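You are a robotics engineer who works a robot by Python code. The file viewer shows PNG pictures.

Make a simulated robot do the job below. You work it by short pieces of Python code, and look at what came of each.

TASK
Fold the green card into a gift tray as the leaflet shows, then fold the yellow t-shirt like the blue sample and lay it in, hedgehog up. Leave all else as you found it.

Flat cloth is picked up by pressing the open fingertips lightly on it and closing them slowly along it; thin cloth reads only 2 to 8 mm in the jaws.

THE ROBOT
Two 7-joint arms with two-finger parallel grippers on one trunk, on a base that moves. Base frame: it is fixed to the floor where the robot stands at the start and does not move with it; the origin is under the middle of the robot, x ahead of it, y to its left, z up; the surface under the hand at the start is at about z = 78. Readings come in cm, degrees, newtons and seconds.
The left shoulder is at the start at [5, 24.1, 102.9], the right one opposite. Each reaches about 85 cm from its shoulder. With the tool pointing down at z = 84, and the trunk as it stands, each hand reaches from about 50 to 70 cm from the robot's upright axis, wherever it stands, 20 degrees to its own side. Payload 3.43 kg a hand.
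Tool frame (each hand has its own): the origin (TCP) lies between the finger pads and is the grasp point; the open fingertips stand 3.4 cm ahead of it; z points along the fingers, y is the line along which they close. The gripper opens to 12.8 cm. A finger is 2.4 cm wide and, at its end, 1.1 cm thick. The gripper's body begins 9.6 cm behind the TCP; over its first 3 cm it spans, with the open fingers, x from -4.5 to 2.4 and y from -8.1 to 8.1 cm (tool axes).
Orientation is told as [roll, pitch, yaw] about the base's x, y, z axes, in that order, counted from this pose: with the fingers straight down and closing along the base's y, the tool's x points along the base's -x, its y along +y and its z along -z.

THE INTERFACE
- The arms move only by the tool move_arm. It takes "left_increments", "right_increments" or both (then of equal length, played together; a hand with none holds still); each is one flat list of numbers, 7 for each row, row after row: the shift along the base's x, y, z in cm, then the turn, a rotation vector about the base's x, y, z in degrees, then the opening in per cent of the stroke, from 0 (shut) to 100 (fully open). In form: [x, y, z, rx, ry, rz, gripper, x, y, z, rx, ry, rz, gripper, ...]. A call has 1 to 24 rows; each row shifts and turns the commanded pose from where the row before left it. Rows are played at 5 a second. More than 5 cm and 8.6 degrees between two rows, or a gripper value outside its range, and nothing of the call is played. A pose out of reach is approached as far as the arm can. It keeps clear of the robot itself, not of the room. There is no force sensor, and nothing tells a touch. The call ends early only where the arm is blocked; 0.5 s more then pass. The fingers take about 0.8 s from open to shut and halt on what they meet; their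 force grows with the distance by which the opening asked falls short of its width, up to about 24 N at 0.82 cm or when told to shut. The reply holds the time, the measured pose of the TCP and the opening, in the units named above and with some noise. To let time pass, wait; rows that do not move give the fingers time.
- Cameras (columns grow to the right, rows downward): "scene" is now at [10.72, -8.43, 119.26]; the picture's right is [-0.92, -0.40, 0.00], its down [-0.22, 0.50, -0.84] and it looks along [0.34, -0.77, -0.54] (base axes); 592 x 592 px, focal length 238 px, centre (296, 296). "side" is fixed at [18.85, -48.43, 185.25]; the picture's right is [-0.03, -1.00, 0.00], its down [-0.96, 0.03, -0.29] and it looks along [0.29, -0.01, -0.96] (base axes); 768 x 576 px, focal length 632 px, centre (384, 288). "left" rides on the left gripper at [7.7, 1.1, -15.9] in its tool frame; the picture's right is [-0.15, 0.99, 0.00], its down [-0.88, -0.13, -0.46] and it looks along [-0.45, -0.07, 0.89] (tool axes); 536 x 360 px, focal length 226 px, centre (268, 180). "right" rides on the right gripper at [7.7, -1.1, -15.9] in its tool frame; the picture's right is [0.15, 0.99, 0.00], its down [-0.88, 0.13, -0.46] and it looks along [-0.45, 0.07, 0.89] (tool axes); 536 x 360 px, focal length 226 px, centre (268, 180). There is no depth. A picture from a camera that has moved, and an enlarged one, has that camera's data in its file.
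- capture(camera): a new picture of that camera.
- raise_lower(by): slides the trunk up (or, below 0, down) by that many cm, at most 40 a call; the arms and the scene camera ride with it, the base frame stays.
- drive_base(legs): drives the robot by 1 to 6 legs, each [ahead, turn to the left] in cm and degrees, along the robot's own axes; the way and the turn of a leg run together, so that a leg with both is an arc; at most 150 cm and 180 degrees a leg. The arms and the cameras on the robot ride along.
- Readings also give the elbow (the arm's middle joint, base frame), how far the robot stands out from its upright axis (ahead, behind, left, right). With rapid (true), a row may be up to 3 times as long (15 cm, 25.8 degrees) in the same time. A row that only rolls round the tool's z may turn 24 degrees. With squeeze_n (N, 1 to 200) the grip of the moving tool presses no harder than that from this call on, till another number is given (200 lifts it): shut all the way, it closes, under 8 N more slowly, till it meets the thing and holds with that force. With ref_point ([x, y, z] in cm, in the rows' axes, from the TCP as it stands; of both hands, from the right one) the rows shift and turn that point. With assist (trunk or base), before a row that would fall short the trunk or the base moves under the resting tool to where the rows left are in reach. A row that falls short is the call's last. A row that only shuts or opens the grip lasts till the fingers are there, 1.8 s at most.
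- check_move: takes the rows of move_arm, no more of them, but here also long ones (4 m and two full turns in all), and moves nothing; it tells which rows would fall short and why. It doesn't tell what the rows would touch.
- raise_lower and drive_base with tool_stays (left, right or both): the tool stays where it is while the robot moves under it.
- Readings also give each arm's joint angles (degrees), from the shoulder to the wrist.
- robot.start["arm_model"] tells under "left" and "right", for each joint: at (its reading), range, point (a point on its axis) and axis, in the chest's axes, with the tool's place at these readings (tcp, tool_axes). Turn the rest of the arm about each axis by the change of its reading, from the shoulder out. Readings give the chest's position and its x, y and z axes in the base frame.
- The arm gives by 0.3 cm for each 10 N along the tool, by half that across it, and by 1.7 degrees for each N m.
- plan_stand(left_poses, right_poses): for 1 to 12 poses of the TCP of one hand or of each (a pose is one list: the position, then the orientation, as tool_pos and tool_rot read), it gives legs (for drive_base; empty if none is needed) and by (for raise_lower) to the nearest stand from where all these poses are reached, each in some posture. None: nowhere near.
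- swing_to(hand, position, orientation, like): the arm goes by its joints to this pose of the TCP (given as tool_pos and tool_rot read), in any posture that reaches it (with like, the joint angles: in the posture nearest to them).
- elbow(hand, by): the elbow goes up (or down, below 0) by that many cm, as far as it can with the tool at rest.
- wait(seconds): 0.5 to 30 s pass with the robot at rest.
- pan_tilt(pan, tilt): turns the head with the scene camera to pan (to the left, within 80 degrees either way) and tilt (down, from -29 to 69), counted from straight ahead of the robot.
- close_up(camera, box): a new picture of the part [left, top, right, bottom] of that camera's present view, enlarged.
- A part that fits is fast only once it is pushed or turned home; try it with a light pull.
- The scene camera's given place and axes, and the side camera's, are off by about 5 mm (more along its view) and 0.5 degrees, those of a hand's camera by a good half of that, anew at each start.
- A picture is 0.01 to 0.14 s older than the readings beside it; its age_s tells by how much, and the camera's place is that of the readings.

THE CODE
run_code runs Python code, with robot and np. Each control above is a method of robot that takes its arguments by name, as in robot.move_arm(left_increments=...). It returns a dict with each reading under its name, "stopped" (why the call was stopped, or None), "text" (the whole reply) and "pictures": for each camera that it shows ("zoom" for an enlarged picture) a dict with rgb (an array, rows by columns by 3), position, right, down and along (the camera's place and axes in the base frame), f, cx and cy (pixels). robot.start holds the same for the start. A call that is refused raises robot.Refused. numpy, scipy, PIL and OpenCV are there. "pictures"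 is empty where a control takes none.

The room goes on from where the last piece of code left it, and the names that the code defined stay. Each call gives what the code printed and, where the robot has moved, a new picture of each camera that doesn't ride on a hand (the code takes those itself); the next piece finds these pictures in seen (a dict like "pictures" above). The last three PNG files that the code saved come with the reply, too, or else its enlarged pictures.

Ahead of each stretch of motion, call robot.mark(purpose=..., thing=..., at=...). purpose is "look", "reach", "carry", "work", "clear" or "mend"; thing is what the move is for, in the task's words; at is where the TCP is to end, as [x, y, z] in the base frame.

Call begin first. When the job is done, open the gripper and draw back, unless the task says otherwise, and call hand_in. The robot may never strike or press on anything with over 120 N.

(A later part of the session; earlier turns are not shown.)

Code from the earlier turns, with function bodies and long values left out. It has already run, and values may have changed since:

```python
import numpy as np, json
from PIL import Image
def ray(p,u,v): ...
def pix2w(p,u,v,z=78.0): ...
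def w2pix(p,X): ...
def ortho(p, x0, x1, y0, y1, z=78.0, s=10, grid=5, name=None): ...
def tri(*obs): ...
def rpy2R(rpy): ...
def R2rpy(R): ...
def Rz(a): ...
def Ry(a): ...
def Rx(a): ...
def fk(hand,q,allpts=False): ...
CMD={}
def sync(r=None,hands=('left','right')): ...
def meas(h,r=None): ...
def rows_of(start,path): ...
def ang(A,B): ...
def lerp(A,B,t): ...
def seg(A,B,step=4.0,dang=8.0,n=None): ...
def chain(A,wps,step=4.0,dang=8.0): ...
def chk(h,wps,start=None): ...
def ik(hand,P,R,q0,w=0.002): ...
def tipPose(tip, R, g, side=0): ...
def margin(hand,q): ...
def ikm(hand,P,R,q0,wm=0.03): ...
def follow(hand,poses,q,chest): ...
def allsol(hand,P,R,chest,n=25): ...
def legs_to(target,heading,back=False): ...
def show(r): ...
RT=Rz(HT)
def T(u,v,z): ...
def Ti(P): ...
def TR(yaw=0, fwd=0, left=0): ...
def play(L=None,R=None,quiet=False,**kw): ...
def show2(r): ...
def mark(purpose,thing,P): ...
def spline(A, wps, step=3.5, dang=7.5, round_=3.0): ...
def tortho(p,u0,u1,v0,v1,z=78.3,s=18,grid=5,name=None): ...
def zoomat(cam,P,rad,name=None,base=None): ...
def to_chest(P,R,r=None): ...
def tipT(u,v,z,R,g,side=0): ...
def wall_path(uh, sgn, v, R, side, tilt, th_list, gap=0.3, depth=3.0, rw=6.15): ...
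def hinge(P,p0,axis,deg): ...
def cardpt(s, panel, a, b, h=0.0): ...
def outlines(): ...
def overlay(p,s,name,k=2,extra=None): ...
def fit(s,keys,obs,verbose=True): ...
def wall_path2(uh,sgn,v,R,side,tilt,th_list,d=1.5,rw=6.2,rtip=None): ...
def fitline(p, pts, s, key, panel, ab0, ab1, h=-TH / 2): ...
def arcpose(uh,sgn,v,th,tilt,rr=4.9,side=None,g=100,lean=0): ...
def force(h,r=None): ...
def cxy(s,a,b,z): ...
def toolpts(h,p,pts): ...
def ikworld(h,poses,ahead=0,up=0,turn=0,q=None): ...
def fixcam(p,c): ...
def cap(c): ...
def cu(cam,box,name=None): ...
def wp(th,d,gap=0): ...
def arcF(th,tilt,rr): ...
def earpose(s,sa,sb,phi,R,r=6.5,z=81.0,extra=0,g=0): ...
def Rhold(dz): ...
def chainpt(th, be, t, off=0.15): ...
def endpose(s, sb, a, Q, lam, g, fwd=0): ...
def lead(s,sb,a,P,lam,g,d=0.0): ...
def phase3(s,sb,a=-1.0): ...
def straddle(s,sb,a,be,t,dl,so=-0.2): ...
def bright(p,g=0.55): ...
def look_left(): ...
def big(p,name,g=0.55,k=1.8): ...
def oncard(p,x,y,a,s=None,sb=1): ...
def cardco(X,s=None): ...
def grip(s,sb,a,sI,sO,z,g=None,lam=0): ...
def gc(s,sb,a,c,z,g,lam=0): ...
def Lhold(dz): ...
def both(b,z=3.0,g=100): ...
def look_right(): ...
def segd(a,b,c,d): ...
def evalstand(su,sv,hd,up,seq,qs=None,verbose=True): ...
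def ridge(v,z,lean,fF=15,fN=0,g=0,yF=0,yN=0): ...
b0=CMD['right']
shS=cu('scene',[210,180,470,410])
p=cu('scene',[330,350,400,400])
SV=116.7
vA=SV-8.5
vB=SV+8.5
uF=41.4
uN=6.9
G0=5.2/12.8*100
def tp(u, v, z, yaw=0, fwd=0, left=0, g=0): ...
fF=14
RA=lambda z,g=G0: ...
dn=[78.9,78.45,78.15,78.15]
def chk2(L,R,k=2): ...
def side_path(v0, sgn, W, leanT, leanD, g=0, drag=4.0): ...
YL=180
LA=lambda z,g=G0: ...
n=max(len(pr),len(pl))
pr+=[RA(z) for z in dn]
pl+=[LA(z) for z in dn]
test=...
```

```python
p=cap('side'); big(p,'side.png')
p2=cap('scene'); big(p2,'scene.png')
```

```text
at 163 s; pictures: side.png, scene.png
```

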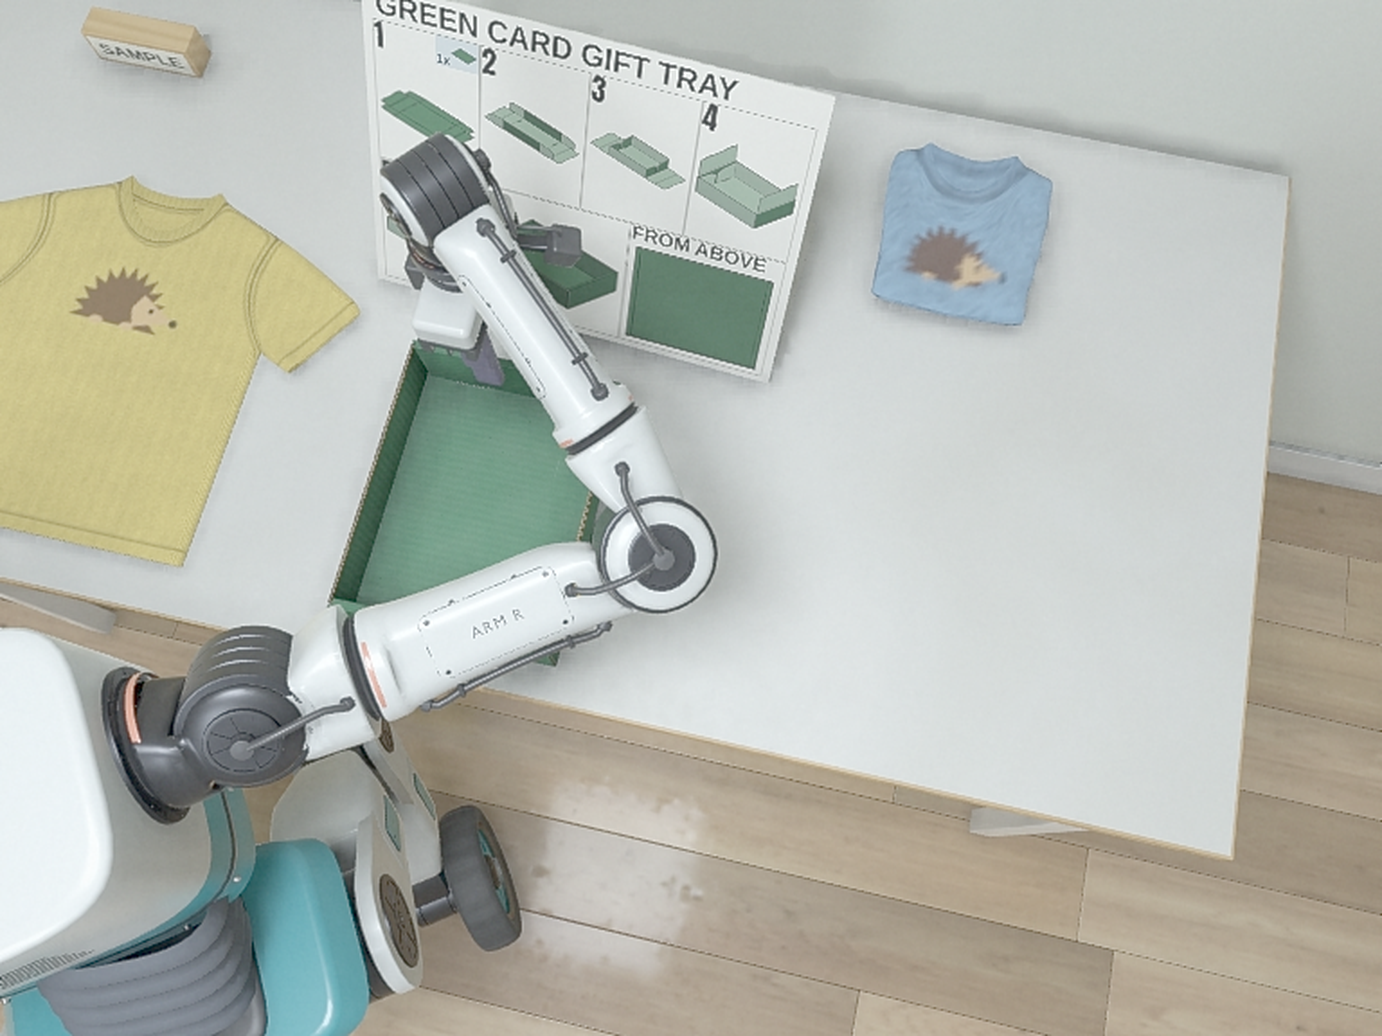

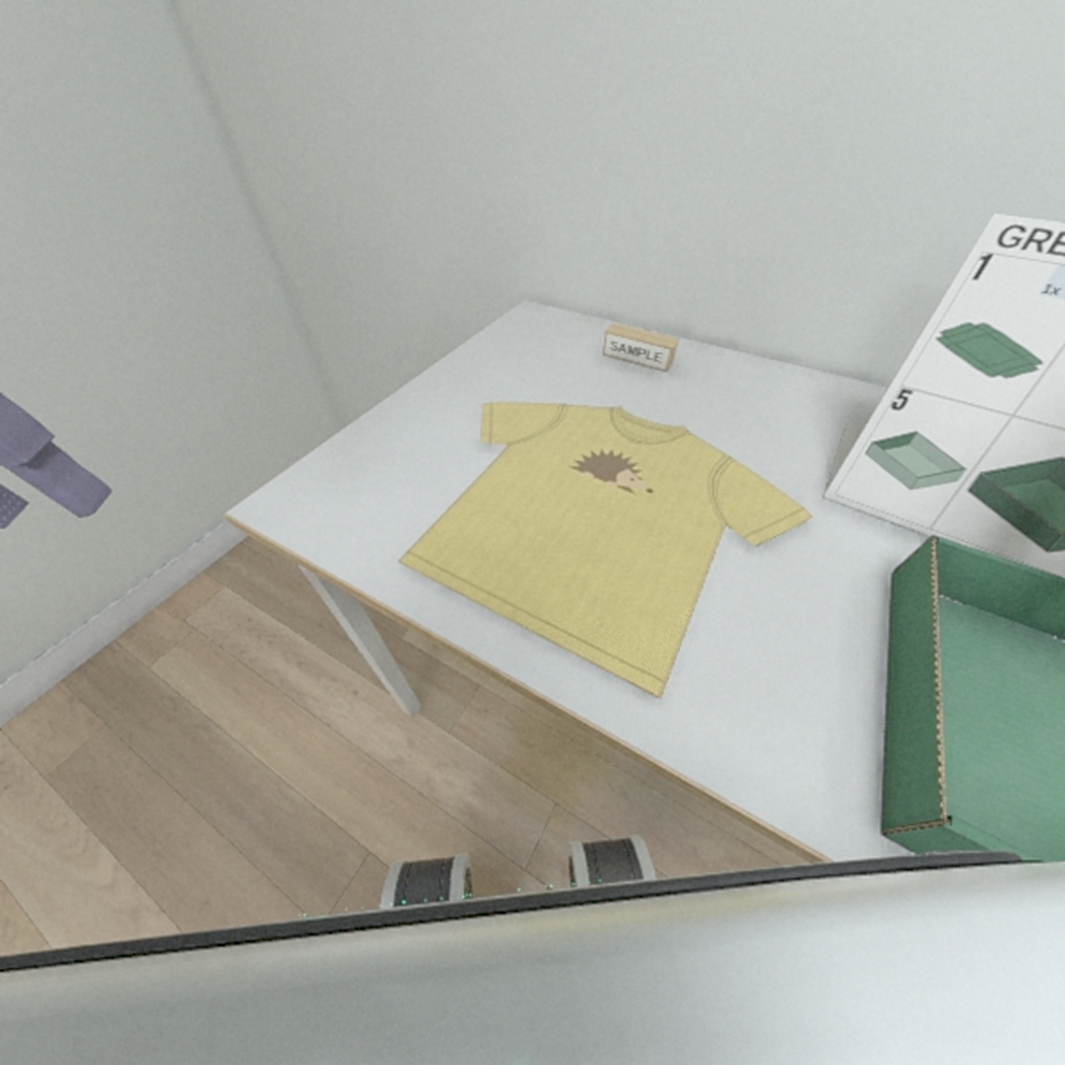

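```python
print(SV,vA,vB,uF,uN,G0,fF)
def RA(z,g=G0,v=None,lean=0,u=None,f=None): return tp(uF if u is None else u,vA if v is None else v,z,yaw=0,fwd=fF if f is None else f,left=lean,g=g)
def LA(z,g=G0,v=None,lean=0,u=None,f=0): return tp(uN if u is None else u,vA if v is None else v,z,yaw=0,fwd=f,left=lean,g=g)
def both(rows):
    return robot.check_move(left_increments=rows_of(CMD['left'],[a for a,b in rows]),right_increments=rows_of(CMD['right'],[b for a,b in rows]))['text']
for lL,fL in ((0,0),(8,0),(10,-12),(15,-15)):
    rows=[(lerp(CMD['left'],LA(87),0.5),tp(31,94,88,yaw=35,fwd=8,g=G0)),(LA(87),RA(84)),(LA(78.2),RA(78.2)),
      (LA(86,v=112),RA(86,v=112)),(LA(94.5,v=124),RA(94.5,v=124)),(LA(86,v=116,lean=lL/2,f=fL/2),RA(86,v=116,lean=10)),(LA(79.4,v=109,lean=lL,f=fL),RA(79.4,v=109,lean=20)),(LA(80,v=105,lean=lL,f=fL),RA(80,v=105,lean=20)),
      (LA(86,v=107,lean=0,f=fL),RA(86,v=107,lean=10)),(LA(84,v=vB),RA(84,v=vB,f=25)),(LA(78.2,v=vB),RA(78.2,v=vB,f=25)),(LA(94.5,v=109),RA(94.5,v=109,f=25)),(LA(79.4,v=125,lean=-15),RA(79.4,v=125,f=25,lean=-10)),(LA(80,v=128,lean=-15),RA(80,v=128,f=25,lean=-10))]
    print(lL,fL,both(rows))
p=cu('scene',[210,180,470,410]); tortho(p,-2,52,88,146,z=78.2,s=17,name='o.png')
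```

```text
116.7 108.2 125.2 41.4 6.9 40.625 14
0 0 right hand would fall short: row 5, 14 (row 5: the arm is stretched; short by 2.2 cm and 0.0 degrees; no clear posture reaches the last pose from here; it does with the base 10.0 cm ahead and 0.0 to the left; it does with the tool turned by [27.0, -5.0, 13.0] degrees about the base axes; with assist the robot looks for a place from which the rows are in reach)
8 0 right hand would fall short: row 5, 14 (row 5: the arm is stretched; short by 2.2 cm and 0.0 degrees; no clear posture reaches the last pose from here; it does with the base 10.0 cm ahead and 0.0 to the left; it does with the tool turned by [27.0, -5.0, 13.0] degrees about the base axes; with assist the robot looks for a place from which the rows are in reach)
10 -12 left hand would fall short: row 8 (row 8: the arm would meet the robot's body; short by 2.5 cm and 0.0 degrees; another posture of the arm reaches the last pose; with assist the robot looks for a place from which the rows are in reach)
right hand would fall short: row 5, 14 (row 5: the arm is stretched; short by 2.2 cm and 0.0 degrees; no clear posture reaches the last pose from here; it does with the base 10.0 cm ahead and 0.0 to the left; it does with the tool turned by [27.0, -5.0, 13.0] degrees about the base axes; with assist the robot looks for a place from which the rows are in reach)
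15 -15 left hand would fall short: row 7, 8, 9 (row 7: the arm would meet the robot's body; short by 1.4 cm and 1.0 degrees; another posture of the arm reaches the last pose; with assist the robot looks for a place from which the rows are in reach)
right hand would fall short: row 5, 14 (row 5: the arm is stretched; short by 2.2 cm and 0.0 degrees; no clear posture reaches the last pose from here; it does with the base 10.0 cm ahead and 0.0 to the left; it does with the tool turned by [27.0, -5.0, 13.0] degrees about the base axes; with assist the robot looks for a place from which the rows are in reach)
at 163 s; pictures: scene, side, o.png
```

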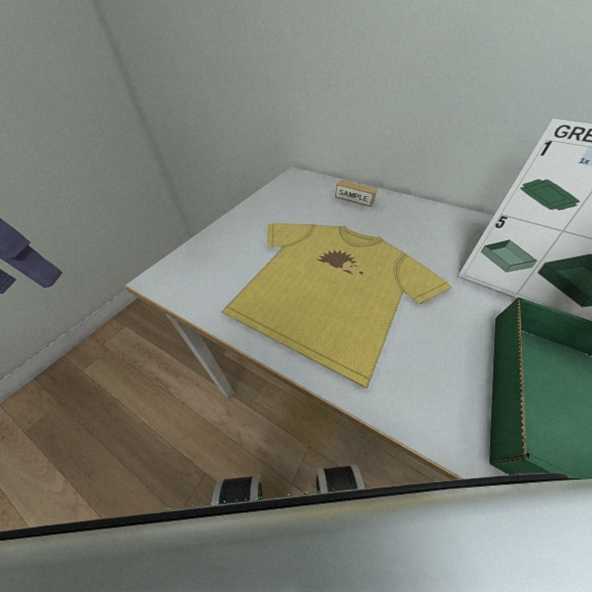

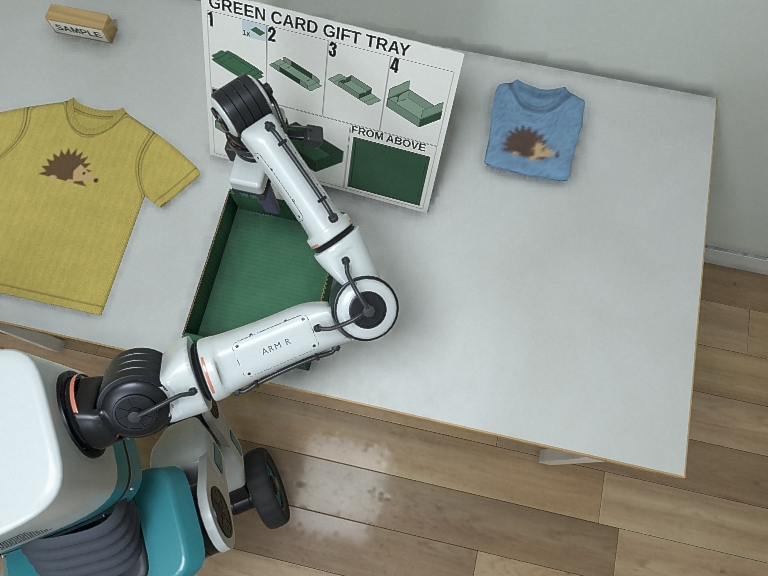

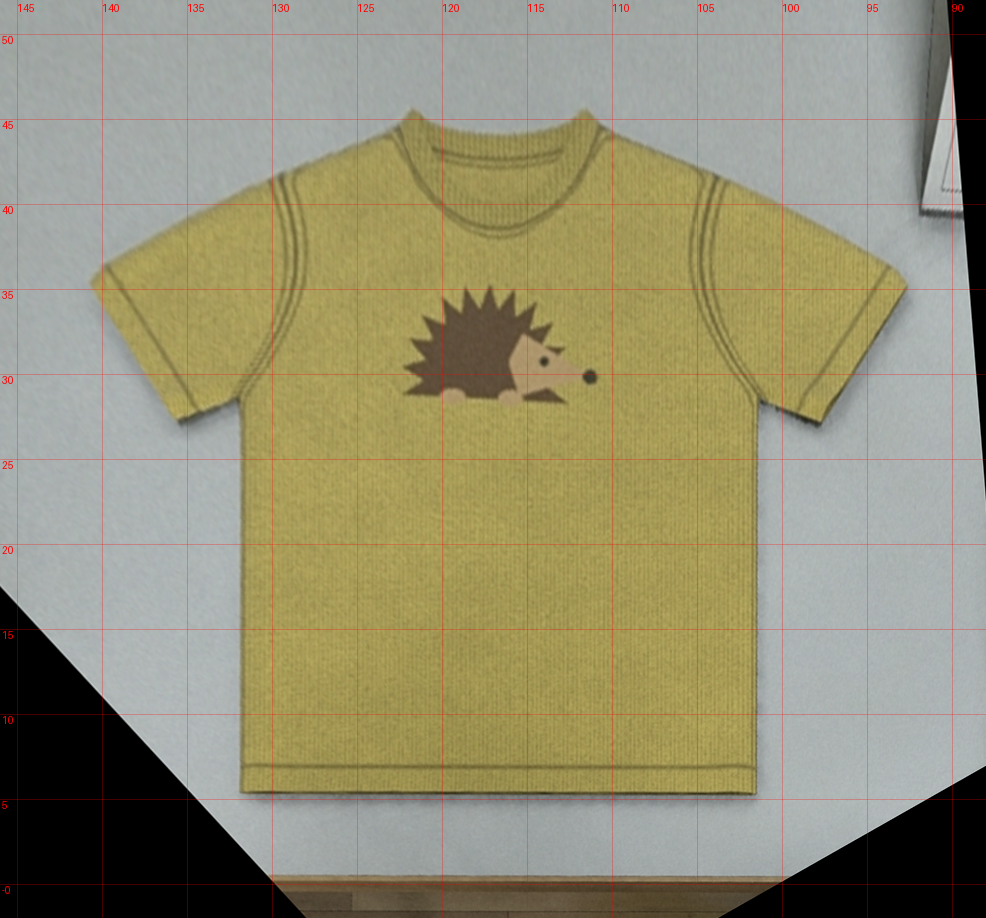

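```python
pl=spline(CMD['left'],[LA(87),LA(79.6)])
pr=spline(CMD['right'],[tp(31,94,88,yaw=35,fwd=8,g=G0),RA(84),RA(79.6)])
def resample(p,start,n):
    W=[start]+list(p); out=[]
    for t in np.linspace(0,len(p),n+1)[1:]:
        j=min(int(np.floor(t)),len(p)-1); out.append(lerp(W[j],W[j+1],t-j))
    return out
n=max(len(pl),len(pr)); pl=resample(pl,CMD['left'],n); pr=resample(pr,CMD['right'],n)
print(n,chk2(pl,pr,1))
mark('reach','yellow t-shirt, right fold line at shoulder and hem',RA(78.2)[0])
r=play(L=pl,R=pr)
print(force('left'),force('right'))
pL=cap('left'); pR=cap('right')
im=np.vstack([bright(pL,0.6)['rgb'],bright(pR,0.6)['rgb']]); Image.fromarray(im).resize((964,1296),Image.LANCZOS).save('h.png')
p=cu('scene',[210,180,470,410],'s.png')
```

```text
14 every row is in reach
t 167.1 stopped None base [17.19, 3.77, 20.1] chest z 102.84
  left uvz [  6.89 108.12  83.13] rot [-0.1 -0.1 -0.2] w 5.18 cmd-meas [ 0.01  0.08 -0.13] dang 0.2 [  99   -3  -90   98  -82   88 -114]
  right uvz [ 40.5  108.19  83.2 ] rot [  0.1 -13.9   0.1] w 5.16 cmd-meas [ 0.08  0.01 -0.01] dang 0.2 [ 109   37 -116   78   95  -76   73]
[-0.75 -5.43  4.34] [-4.79 -0.87 -0.21]
at 167 s; pictures: scene, side, h.png, s.png
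```

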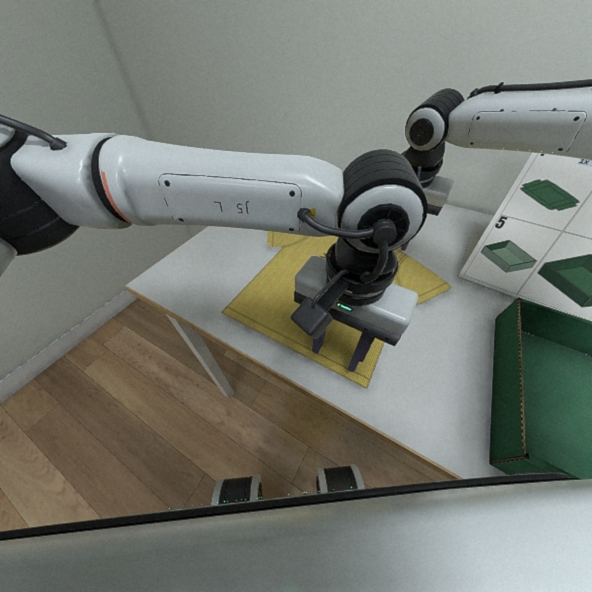

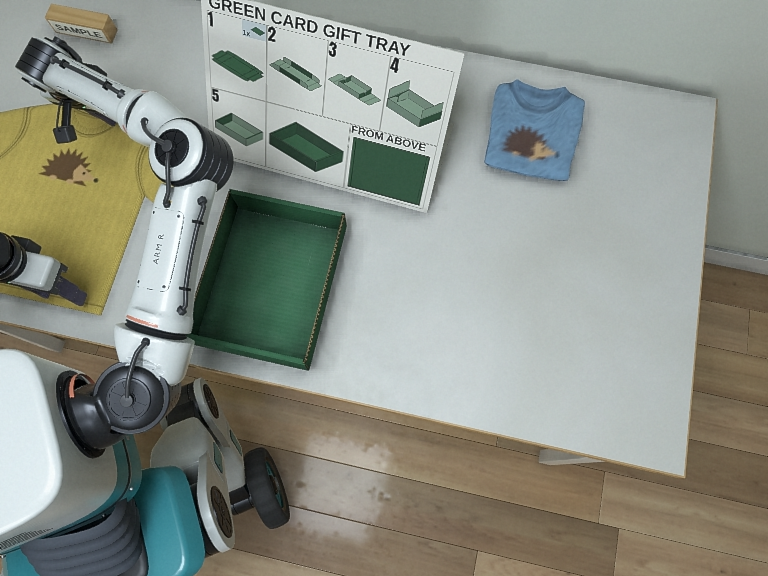

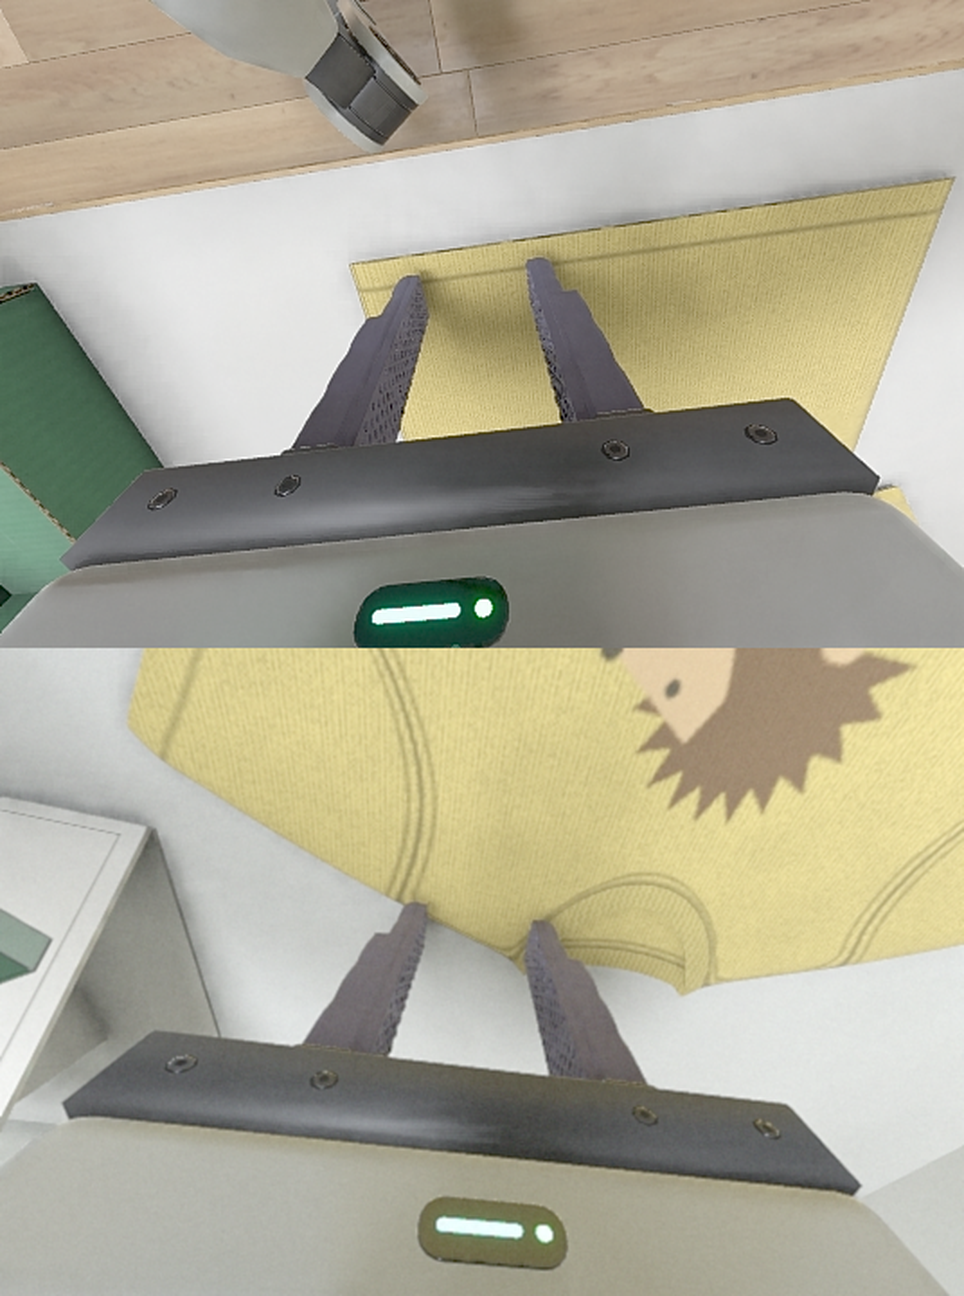

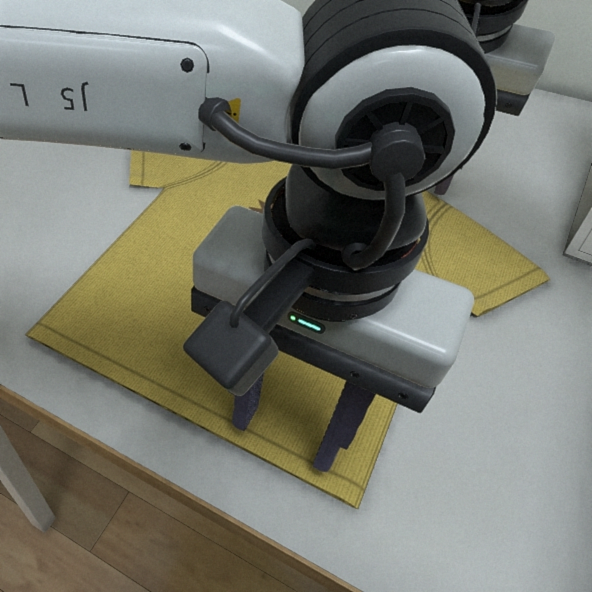

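```python
dn=[78.95,78.5,78.2,78.2]
r=play(L=[LA(z) for z in dn],R=[RA(z) for z in dn])
print(force('left'),force('right'))
```

```text
t 168.0 stopped None base [17.19, 3.77, 20.1] chest z 102.84
  left uvz [  6.84 108.13  81.77] rot [-0.1 -0.1 -0.2] w 5.18 cmd-meas [ 0.06  0.07 -0.17] dang 0.2 [  97   -3  -92   98  -83   87 -114]
  right uvz [ 40.54 108.21  81.83] rot [  0.1 -14.    0.1] w 5.16 cmd-meas [ 0.04 -0.01 -0.04] dang 0.2 [ 108   37 -116   78   94  -74   74]
[-3.66 -4.81  5.67] [-2.21  0.45  1.13]
at 168 s; pictures: scene, side
```

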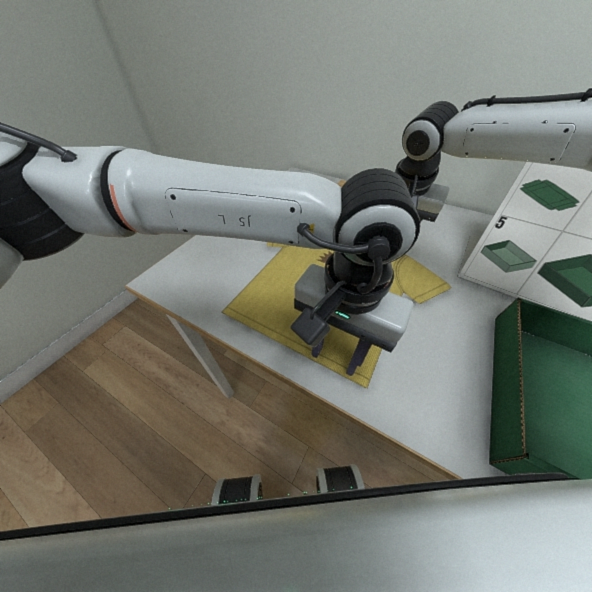

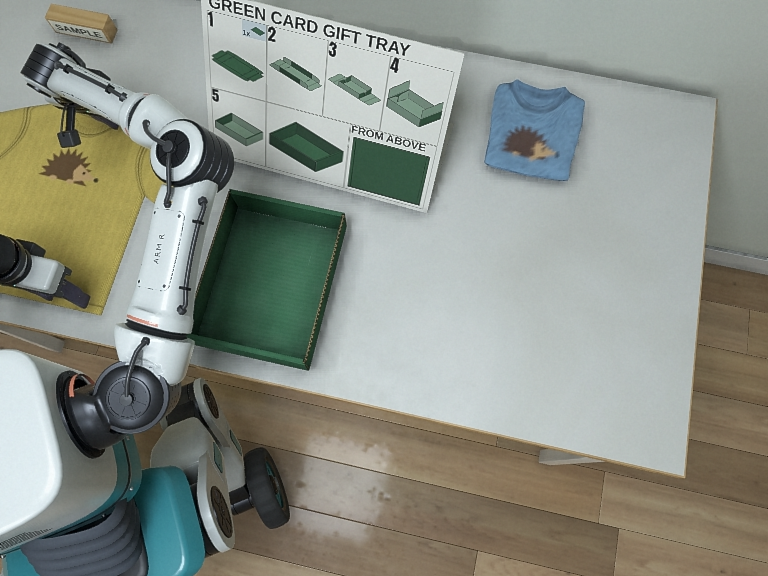

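```python
mark('work','yellow t-shirt, pinch the right fold line',RA(77.95)[0])
gs=[G0]+list(np.linspace(G0,0,9)[1:])+[0,0]
r=play(L=[LA(77.92,g=g) for g in gs],R=[RA(77.95,g=g) for g in gs],squeeze_n=200)
print(force('left'),force('right'))
def hands(name='h.png',box=[150,60,400,260]):
    a=cu('left',box); b=cu('right',box)
    im=np.vstack([bright(a,0.7)['rgb'],bright(b,0.7)['rgb']]); Image.fromarray(im).resize((int(im.shape[1]*1.5),int(im.shape[0]*1.5)),Image.LANCZOS).save(name); return a,b
a,b=hands()
p=cu('scene',[290,310,400,410],'s.png')
```

```text
t 177.6 stopped None base [17.19, 3.77, 20.1] chest z 102.84
  left uvz [  6.91 108.1   81.67] rot [-0.2 -0.2 -0.1] w 0.77 cmd-meas [-0.01  0.1  -0.35] dang 0.3 [  97   -3  -92   98  -83   87 -114]
  right uvz [ 40.44 108.2   81.79] rot [  0.2 -14.    0. ] w 0.43 cmd-meas [ 0.14 -0.   -0.25] dang 0.2 [ 108   37 -116   78   93  -74   74]
[ 0.91 -6.42 11.68] [-7.15  0.1   7.74]
at 178 s; pictures: scene, side, h.png, s.png
```

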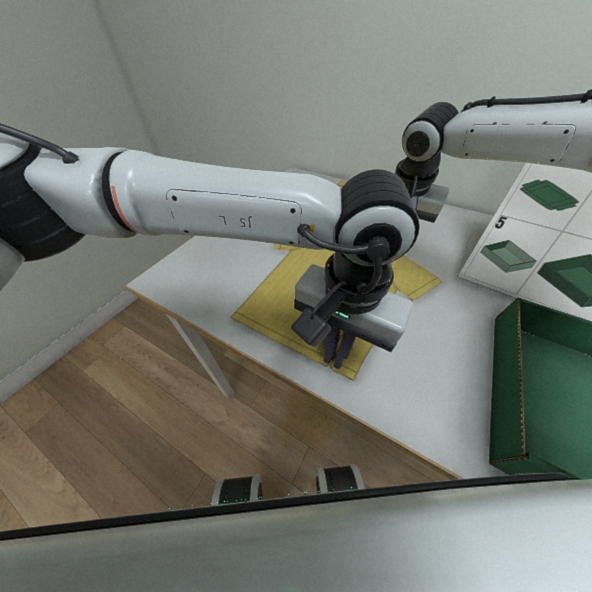

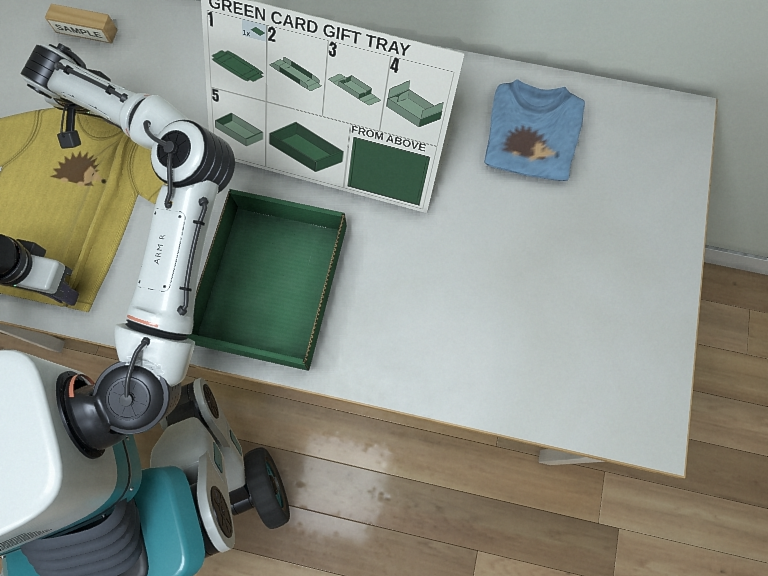

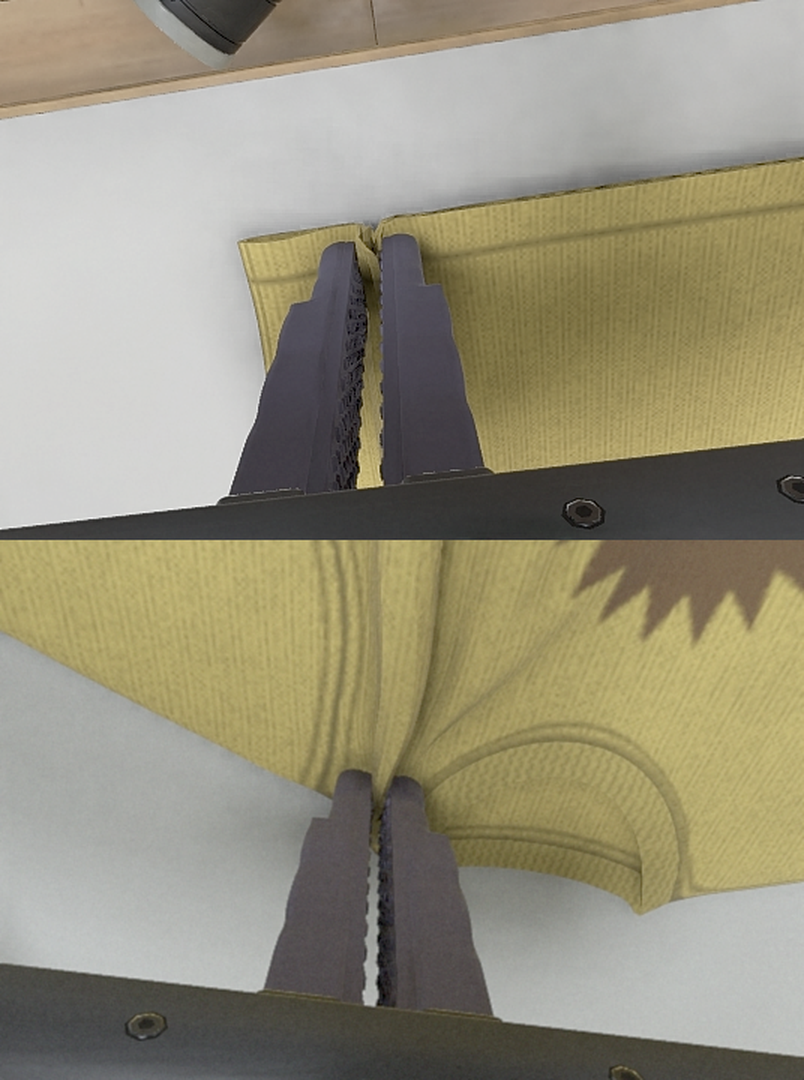

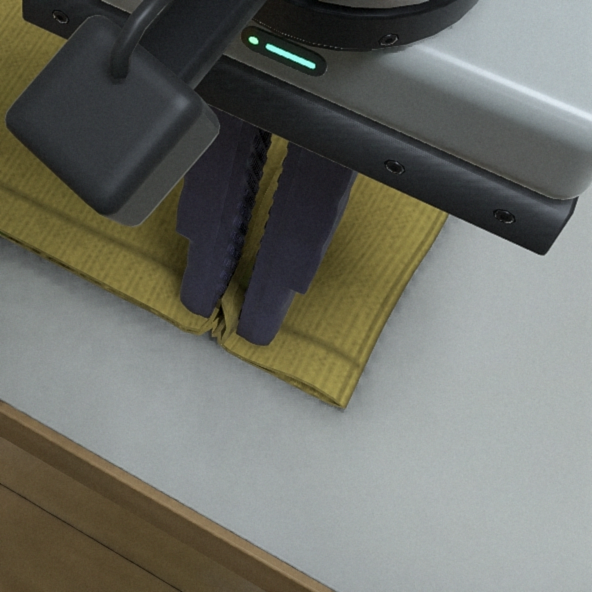

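```python
p=cu('scene',[310,350,360,385]); big(p,'s.png',0.6,1.6)
a=cu('left',[230,105,300,165]); big(a,'a.png',0.7,1.6)
p=cap('side'); tortho(p,-2,52,88,135,z=78.2,s=17,name='o.png')
```

```text
at 178 s; pictures: s.png, a.png, o.png
```

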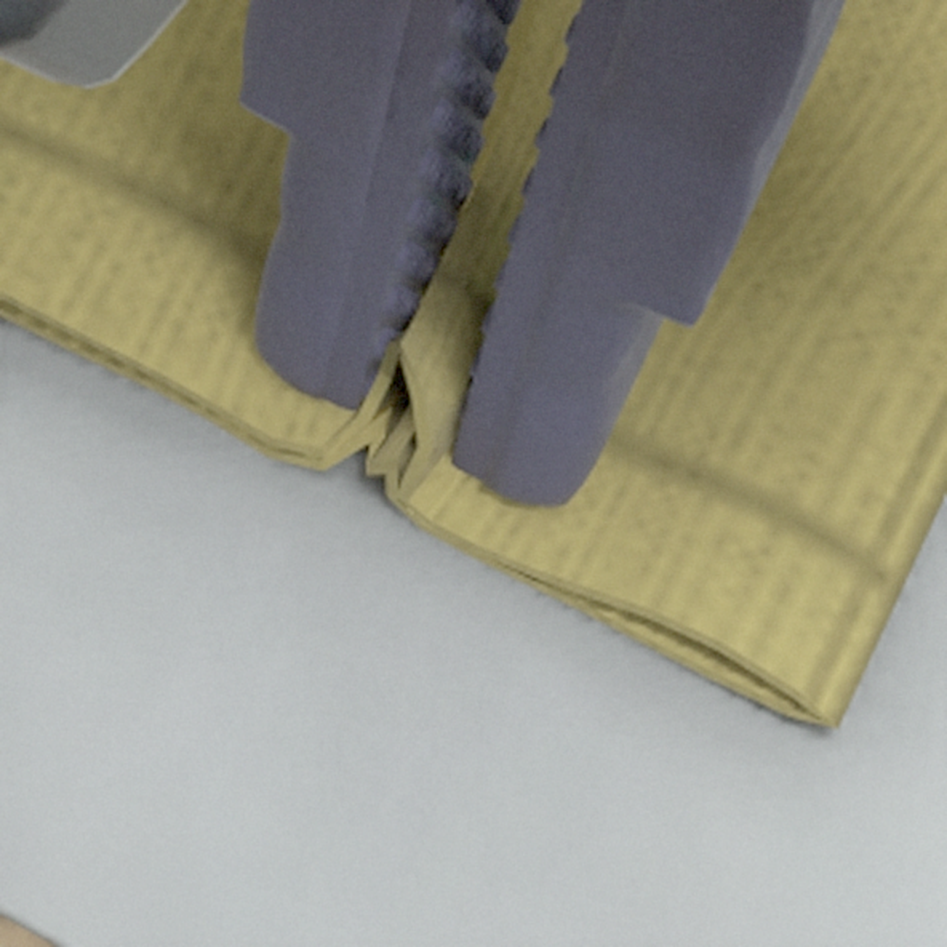

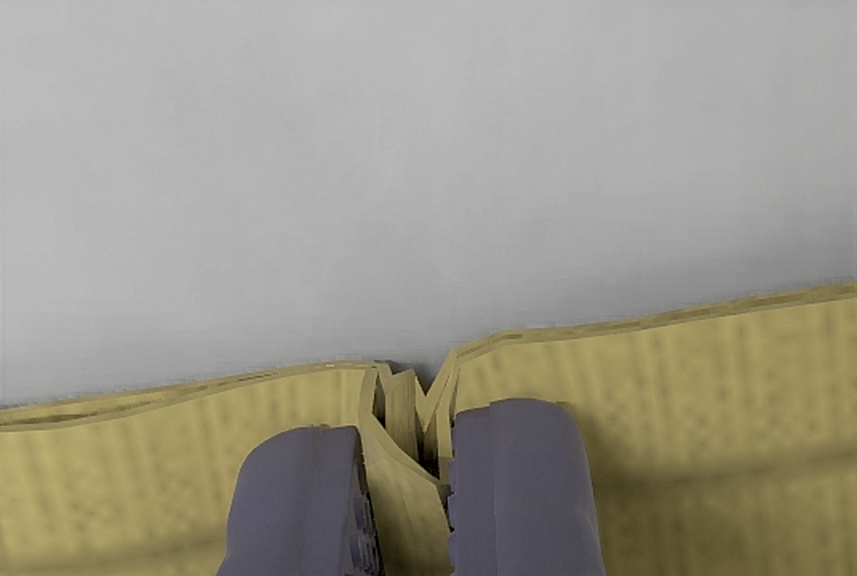

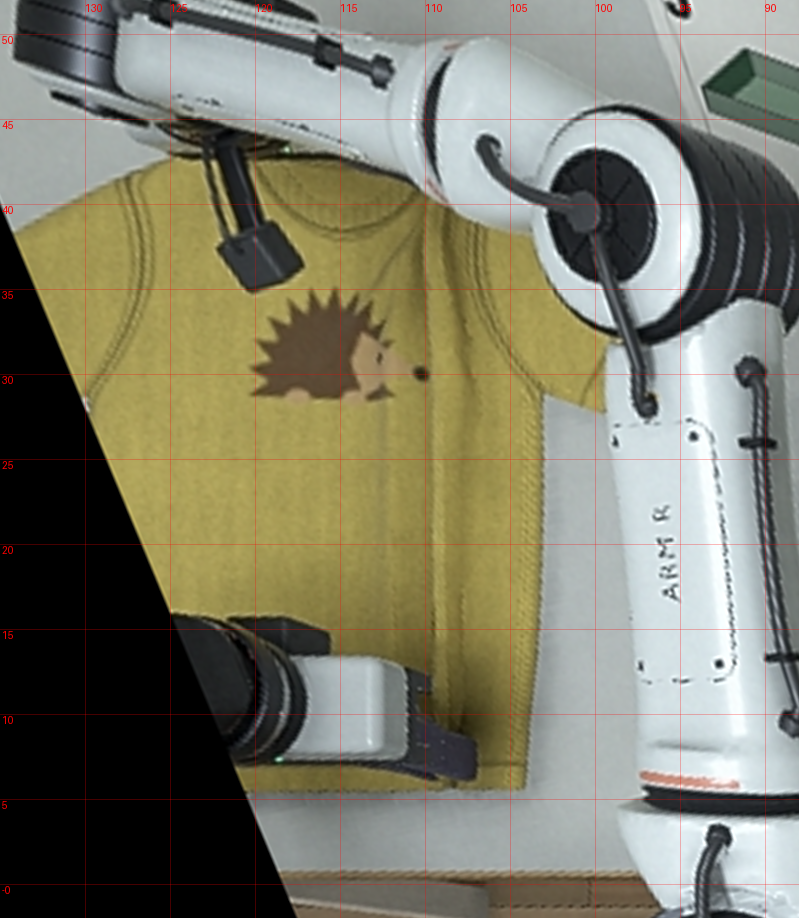

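```python
def pair(v,z,t,g=0,lL=0,lR=0,fR=None,du=0.0):
    return LA(z,g=g,v=v,lean=lL,u=uN-du), RA(z,g=g,v=v,lean=lR,f=fR,u=uF+du*0.3)
key=[pair(108.4,80,0,du=0.1),pair(111,86,0,fR=17,lR=2,du=0.4),pair(116.5,91.5,0,fR=21,lR=6,du=0.5),pair(123,94,0,fR=24,lR=10,du=0.5)]
pl=spline(CMD['left'],[k[0] for k in key],step=2.0); pr=spline(CMD['right'],[k[1] for k in key],step=2.0)
n=max(len(pl),len(pr)); pl=resample(pl,CMD['left'],n); pr=resample(pr,CMD['right'],n)
t=chk2(pl,pr,1); print(n,t)
if 'every row' in t:
    mark('work','yellow t-shirt, fold the right side under',pr[-1][0])
    r=play(L=pl,R=pr)
    a=cap('left'); b=cap('right')
    im=np.vstack([bright(a,0.7)['rgb'],bright(b,0.7)['rgb']]); Image.fromarray(im).resize((964,1296),Image.LANCZOS).save('h.png')
    p=cu('scene',[190,170,450,420]); big(p,'s.png',0.7,1.6)
    p=cu('side',[0,60,280,330]); big(p,'d.png',0.7,1.4)
```

```text
12 every row is in reach
t 180.6 stopped None base [17.18, 3.77, 20.1] chest z 102.86
  left uvz [  6.4  122.89  97.48] rot [ 0.  -0.2 -0.1] w 0.41 cmd-meas [ 0.    0.11 -0.08] dang 0.2 [ 111   17  -82   94  -68  102 -134]
  right uvz [ 40.09 122.4   97.52] rot [ 11.  -23.6  -4.5] w 0.43 cmd-meas [0.08 0.06 0.03] dang 0.1 [ 116   16 -109   57   96  -78   76]
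at 182 s; pictures: scene, side, h.png, s.png, d.png
```

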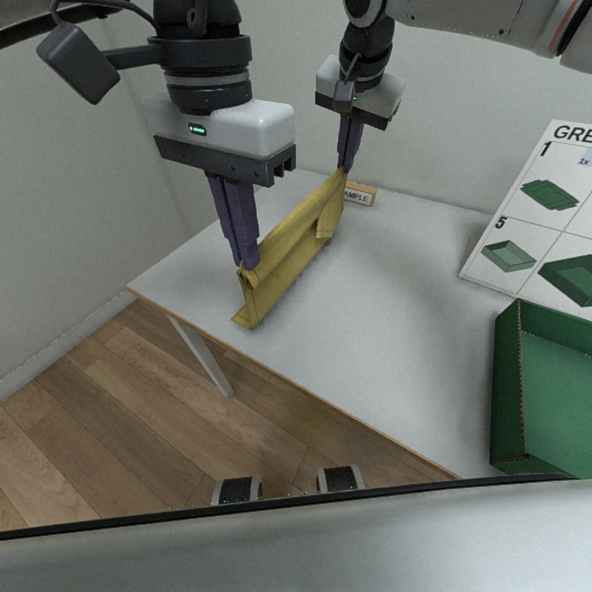

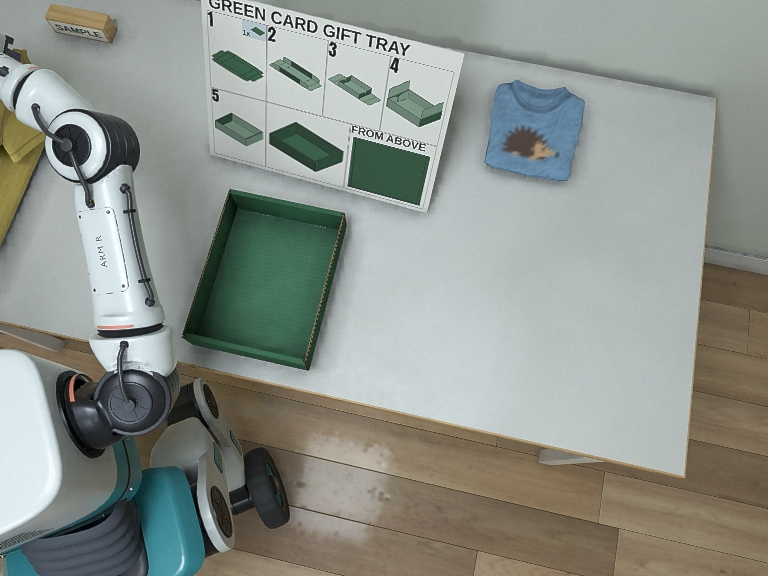

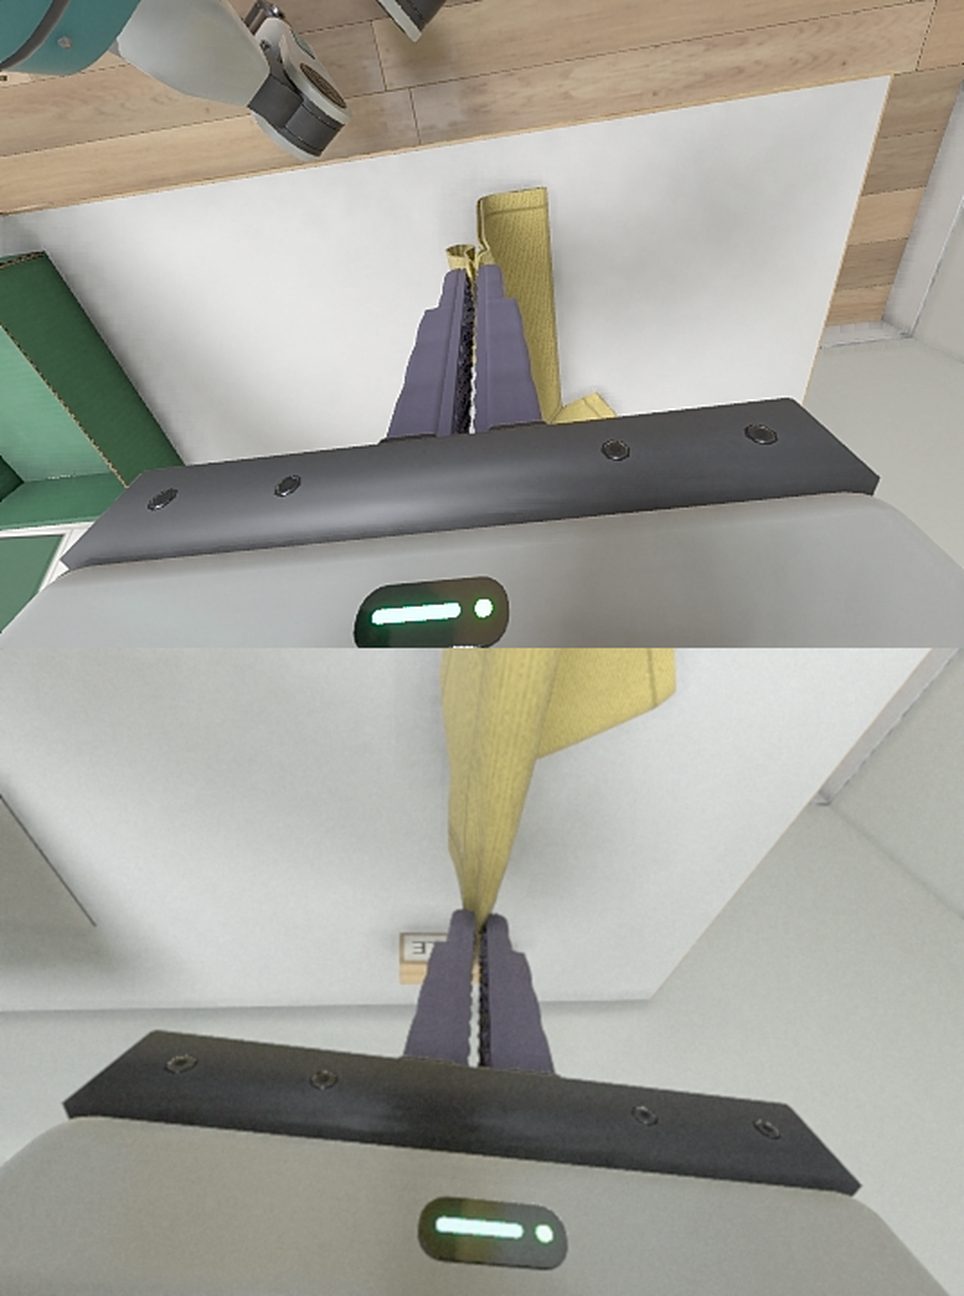

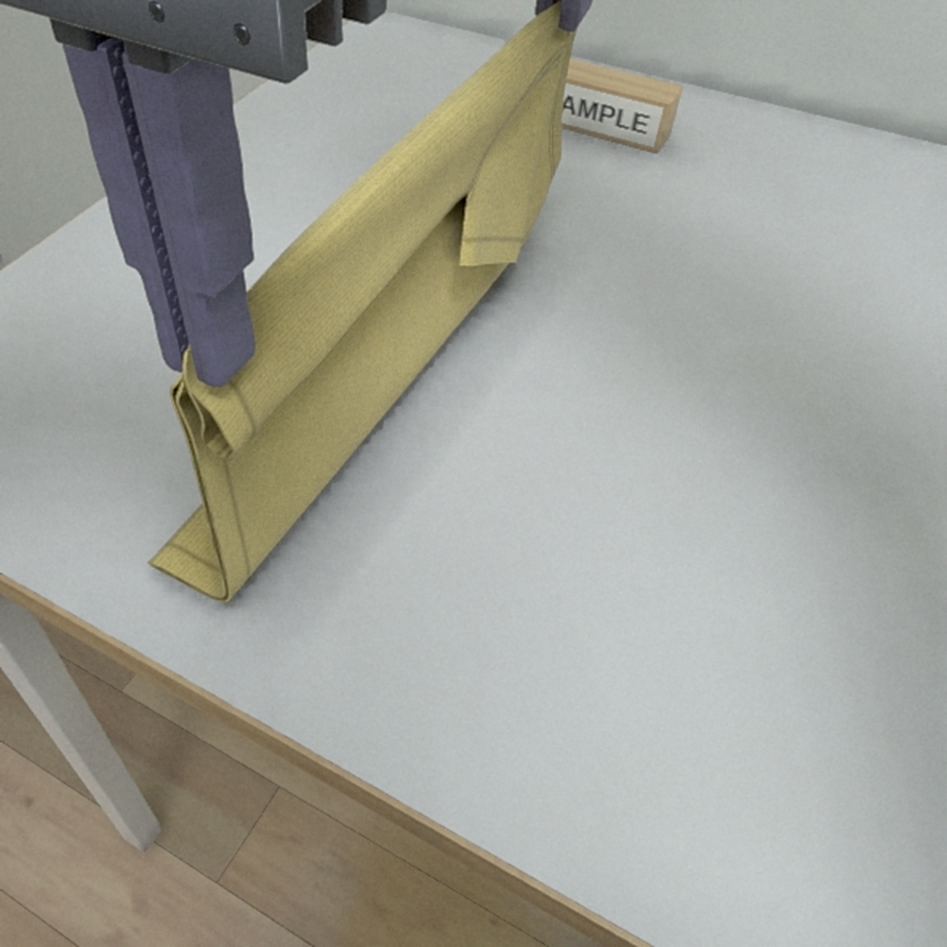

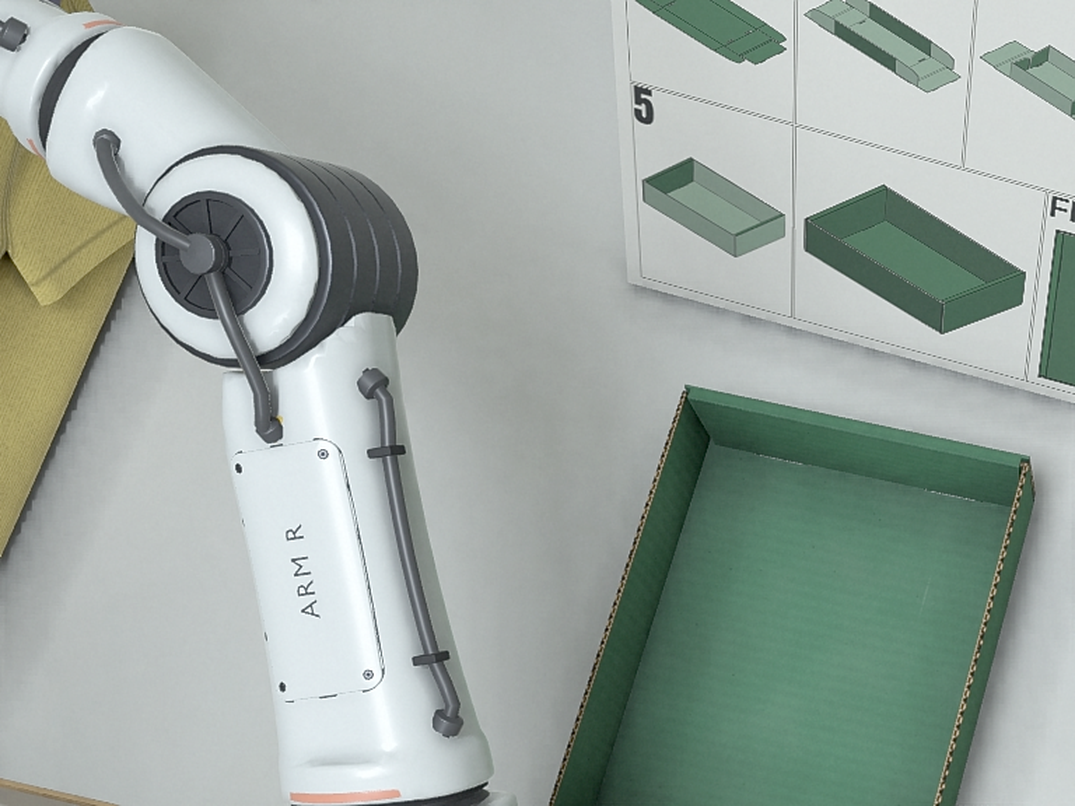

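```python
p=cu('scene',[215,250,295,330]); big(p,'s.png',0.7,1.7)
a=cu('left',[225,95,325,175]); big(a,'a.png',0.8,1.6)
p=cu('scene',[295,160,375,260]); big(p,'d.png',0.7,1.7)
```

```text
at 182 s; pictures: s.png, a.png, d.png
```

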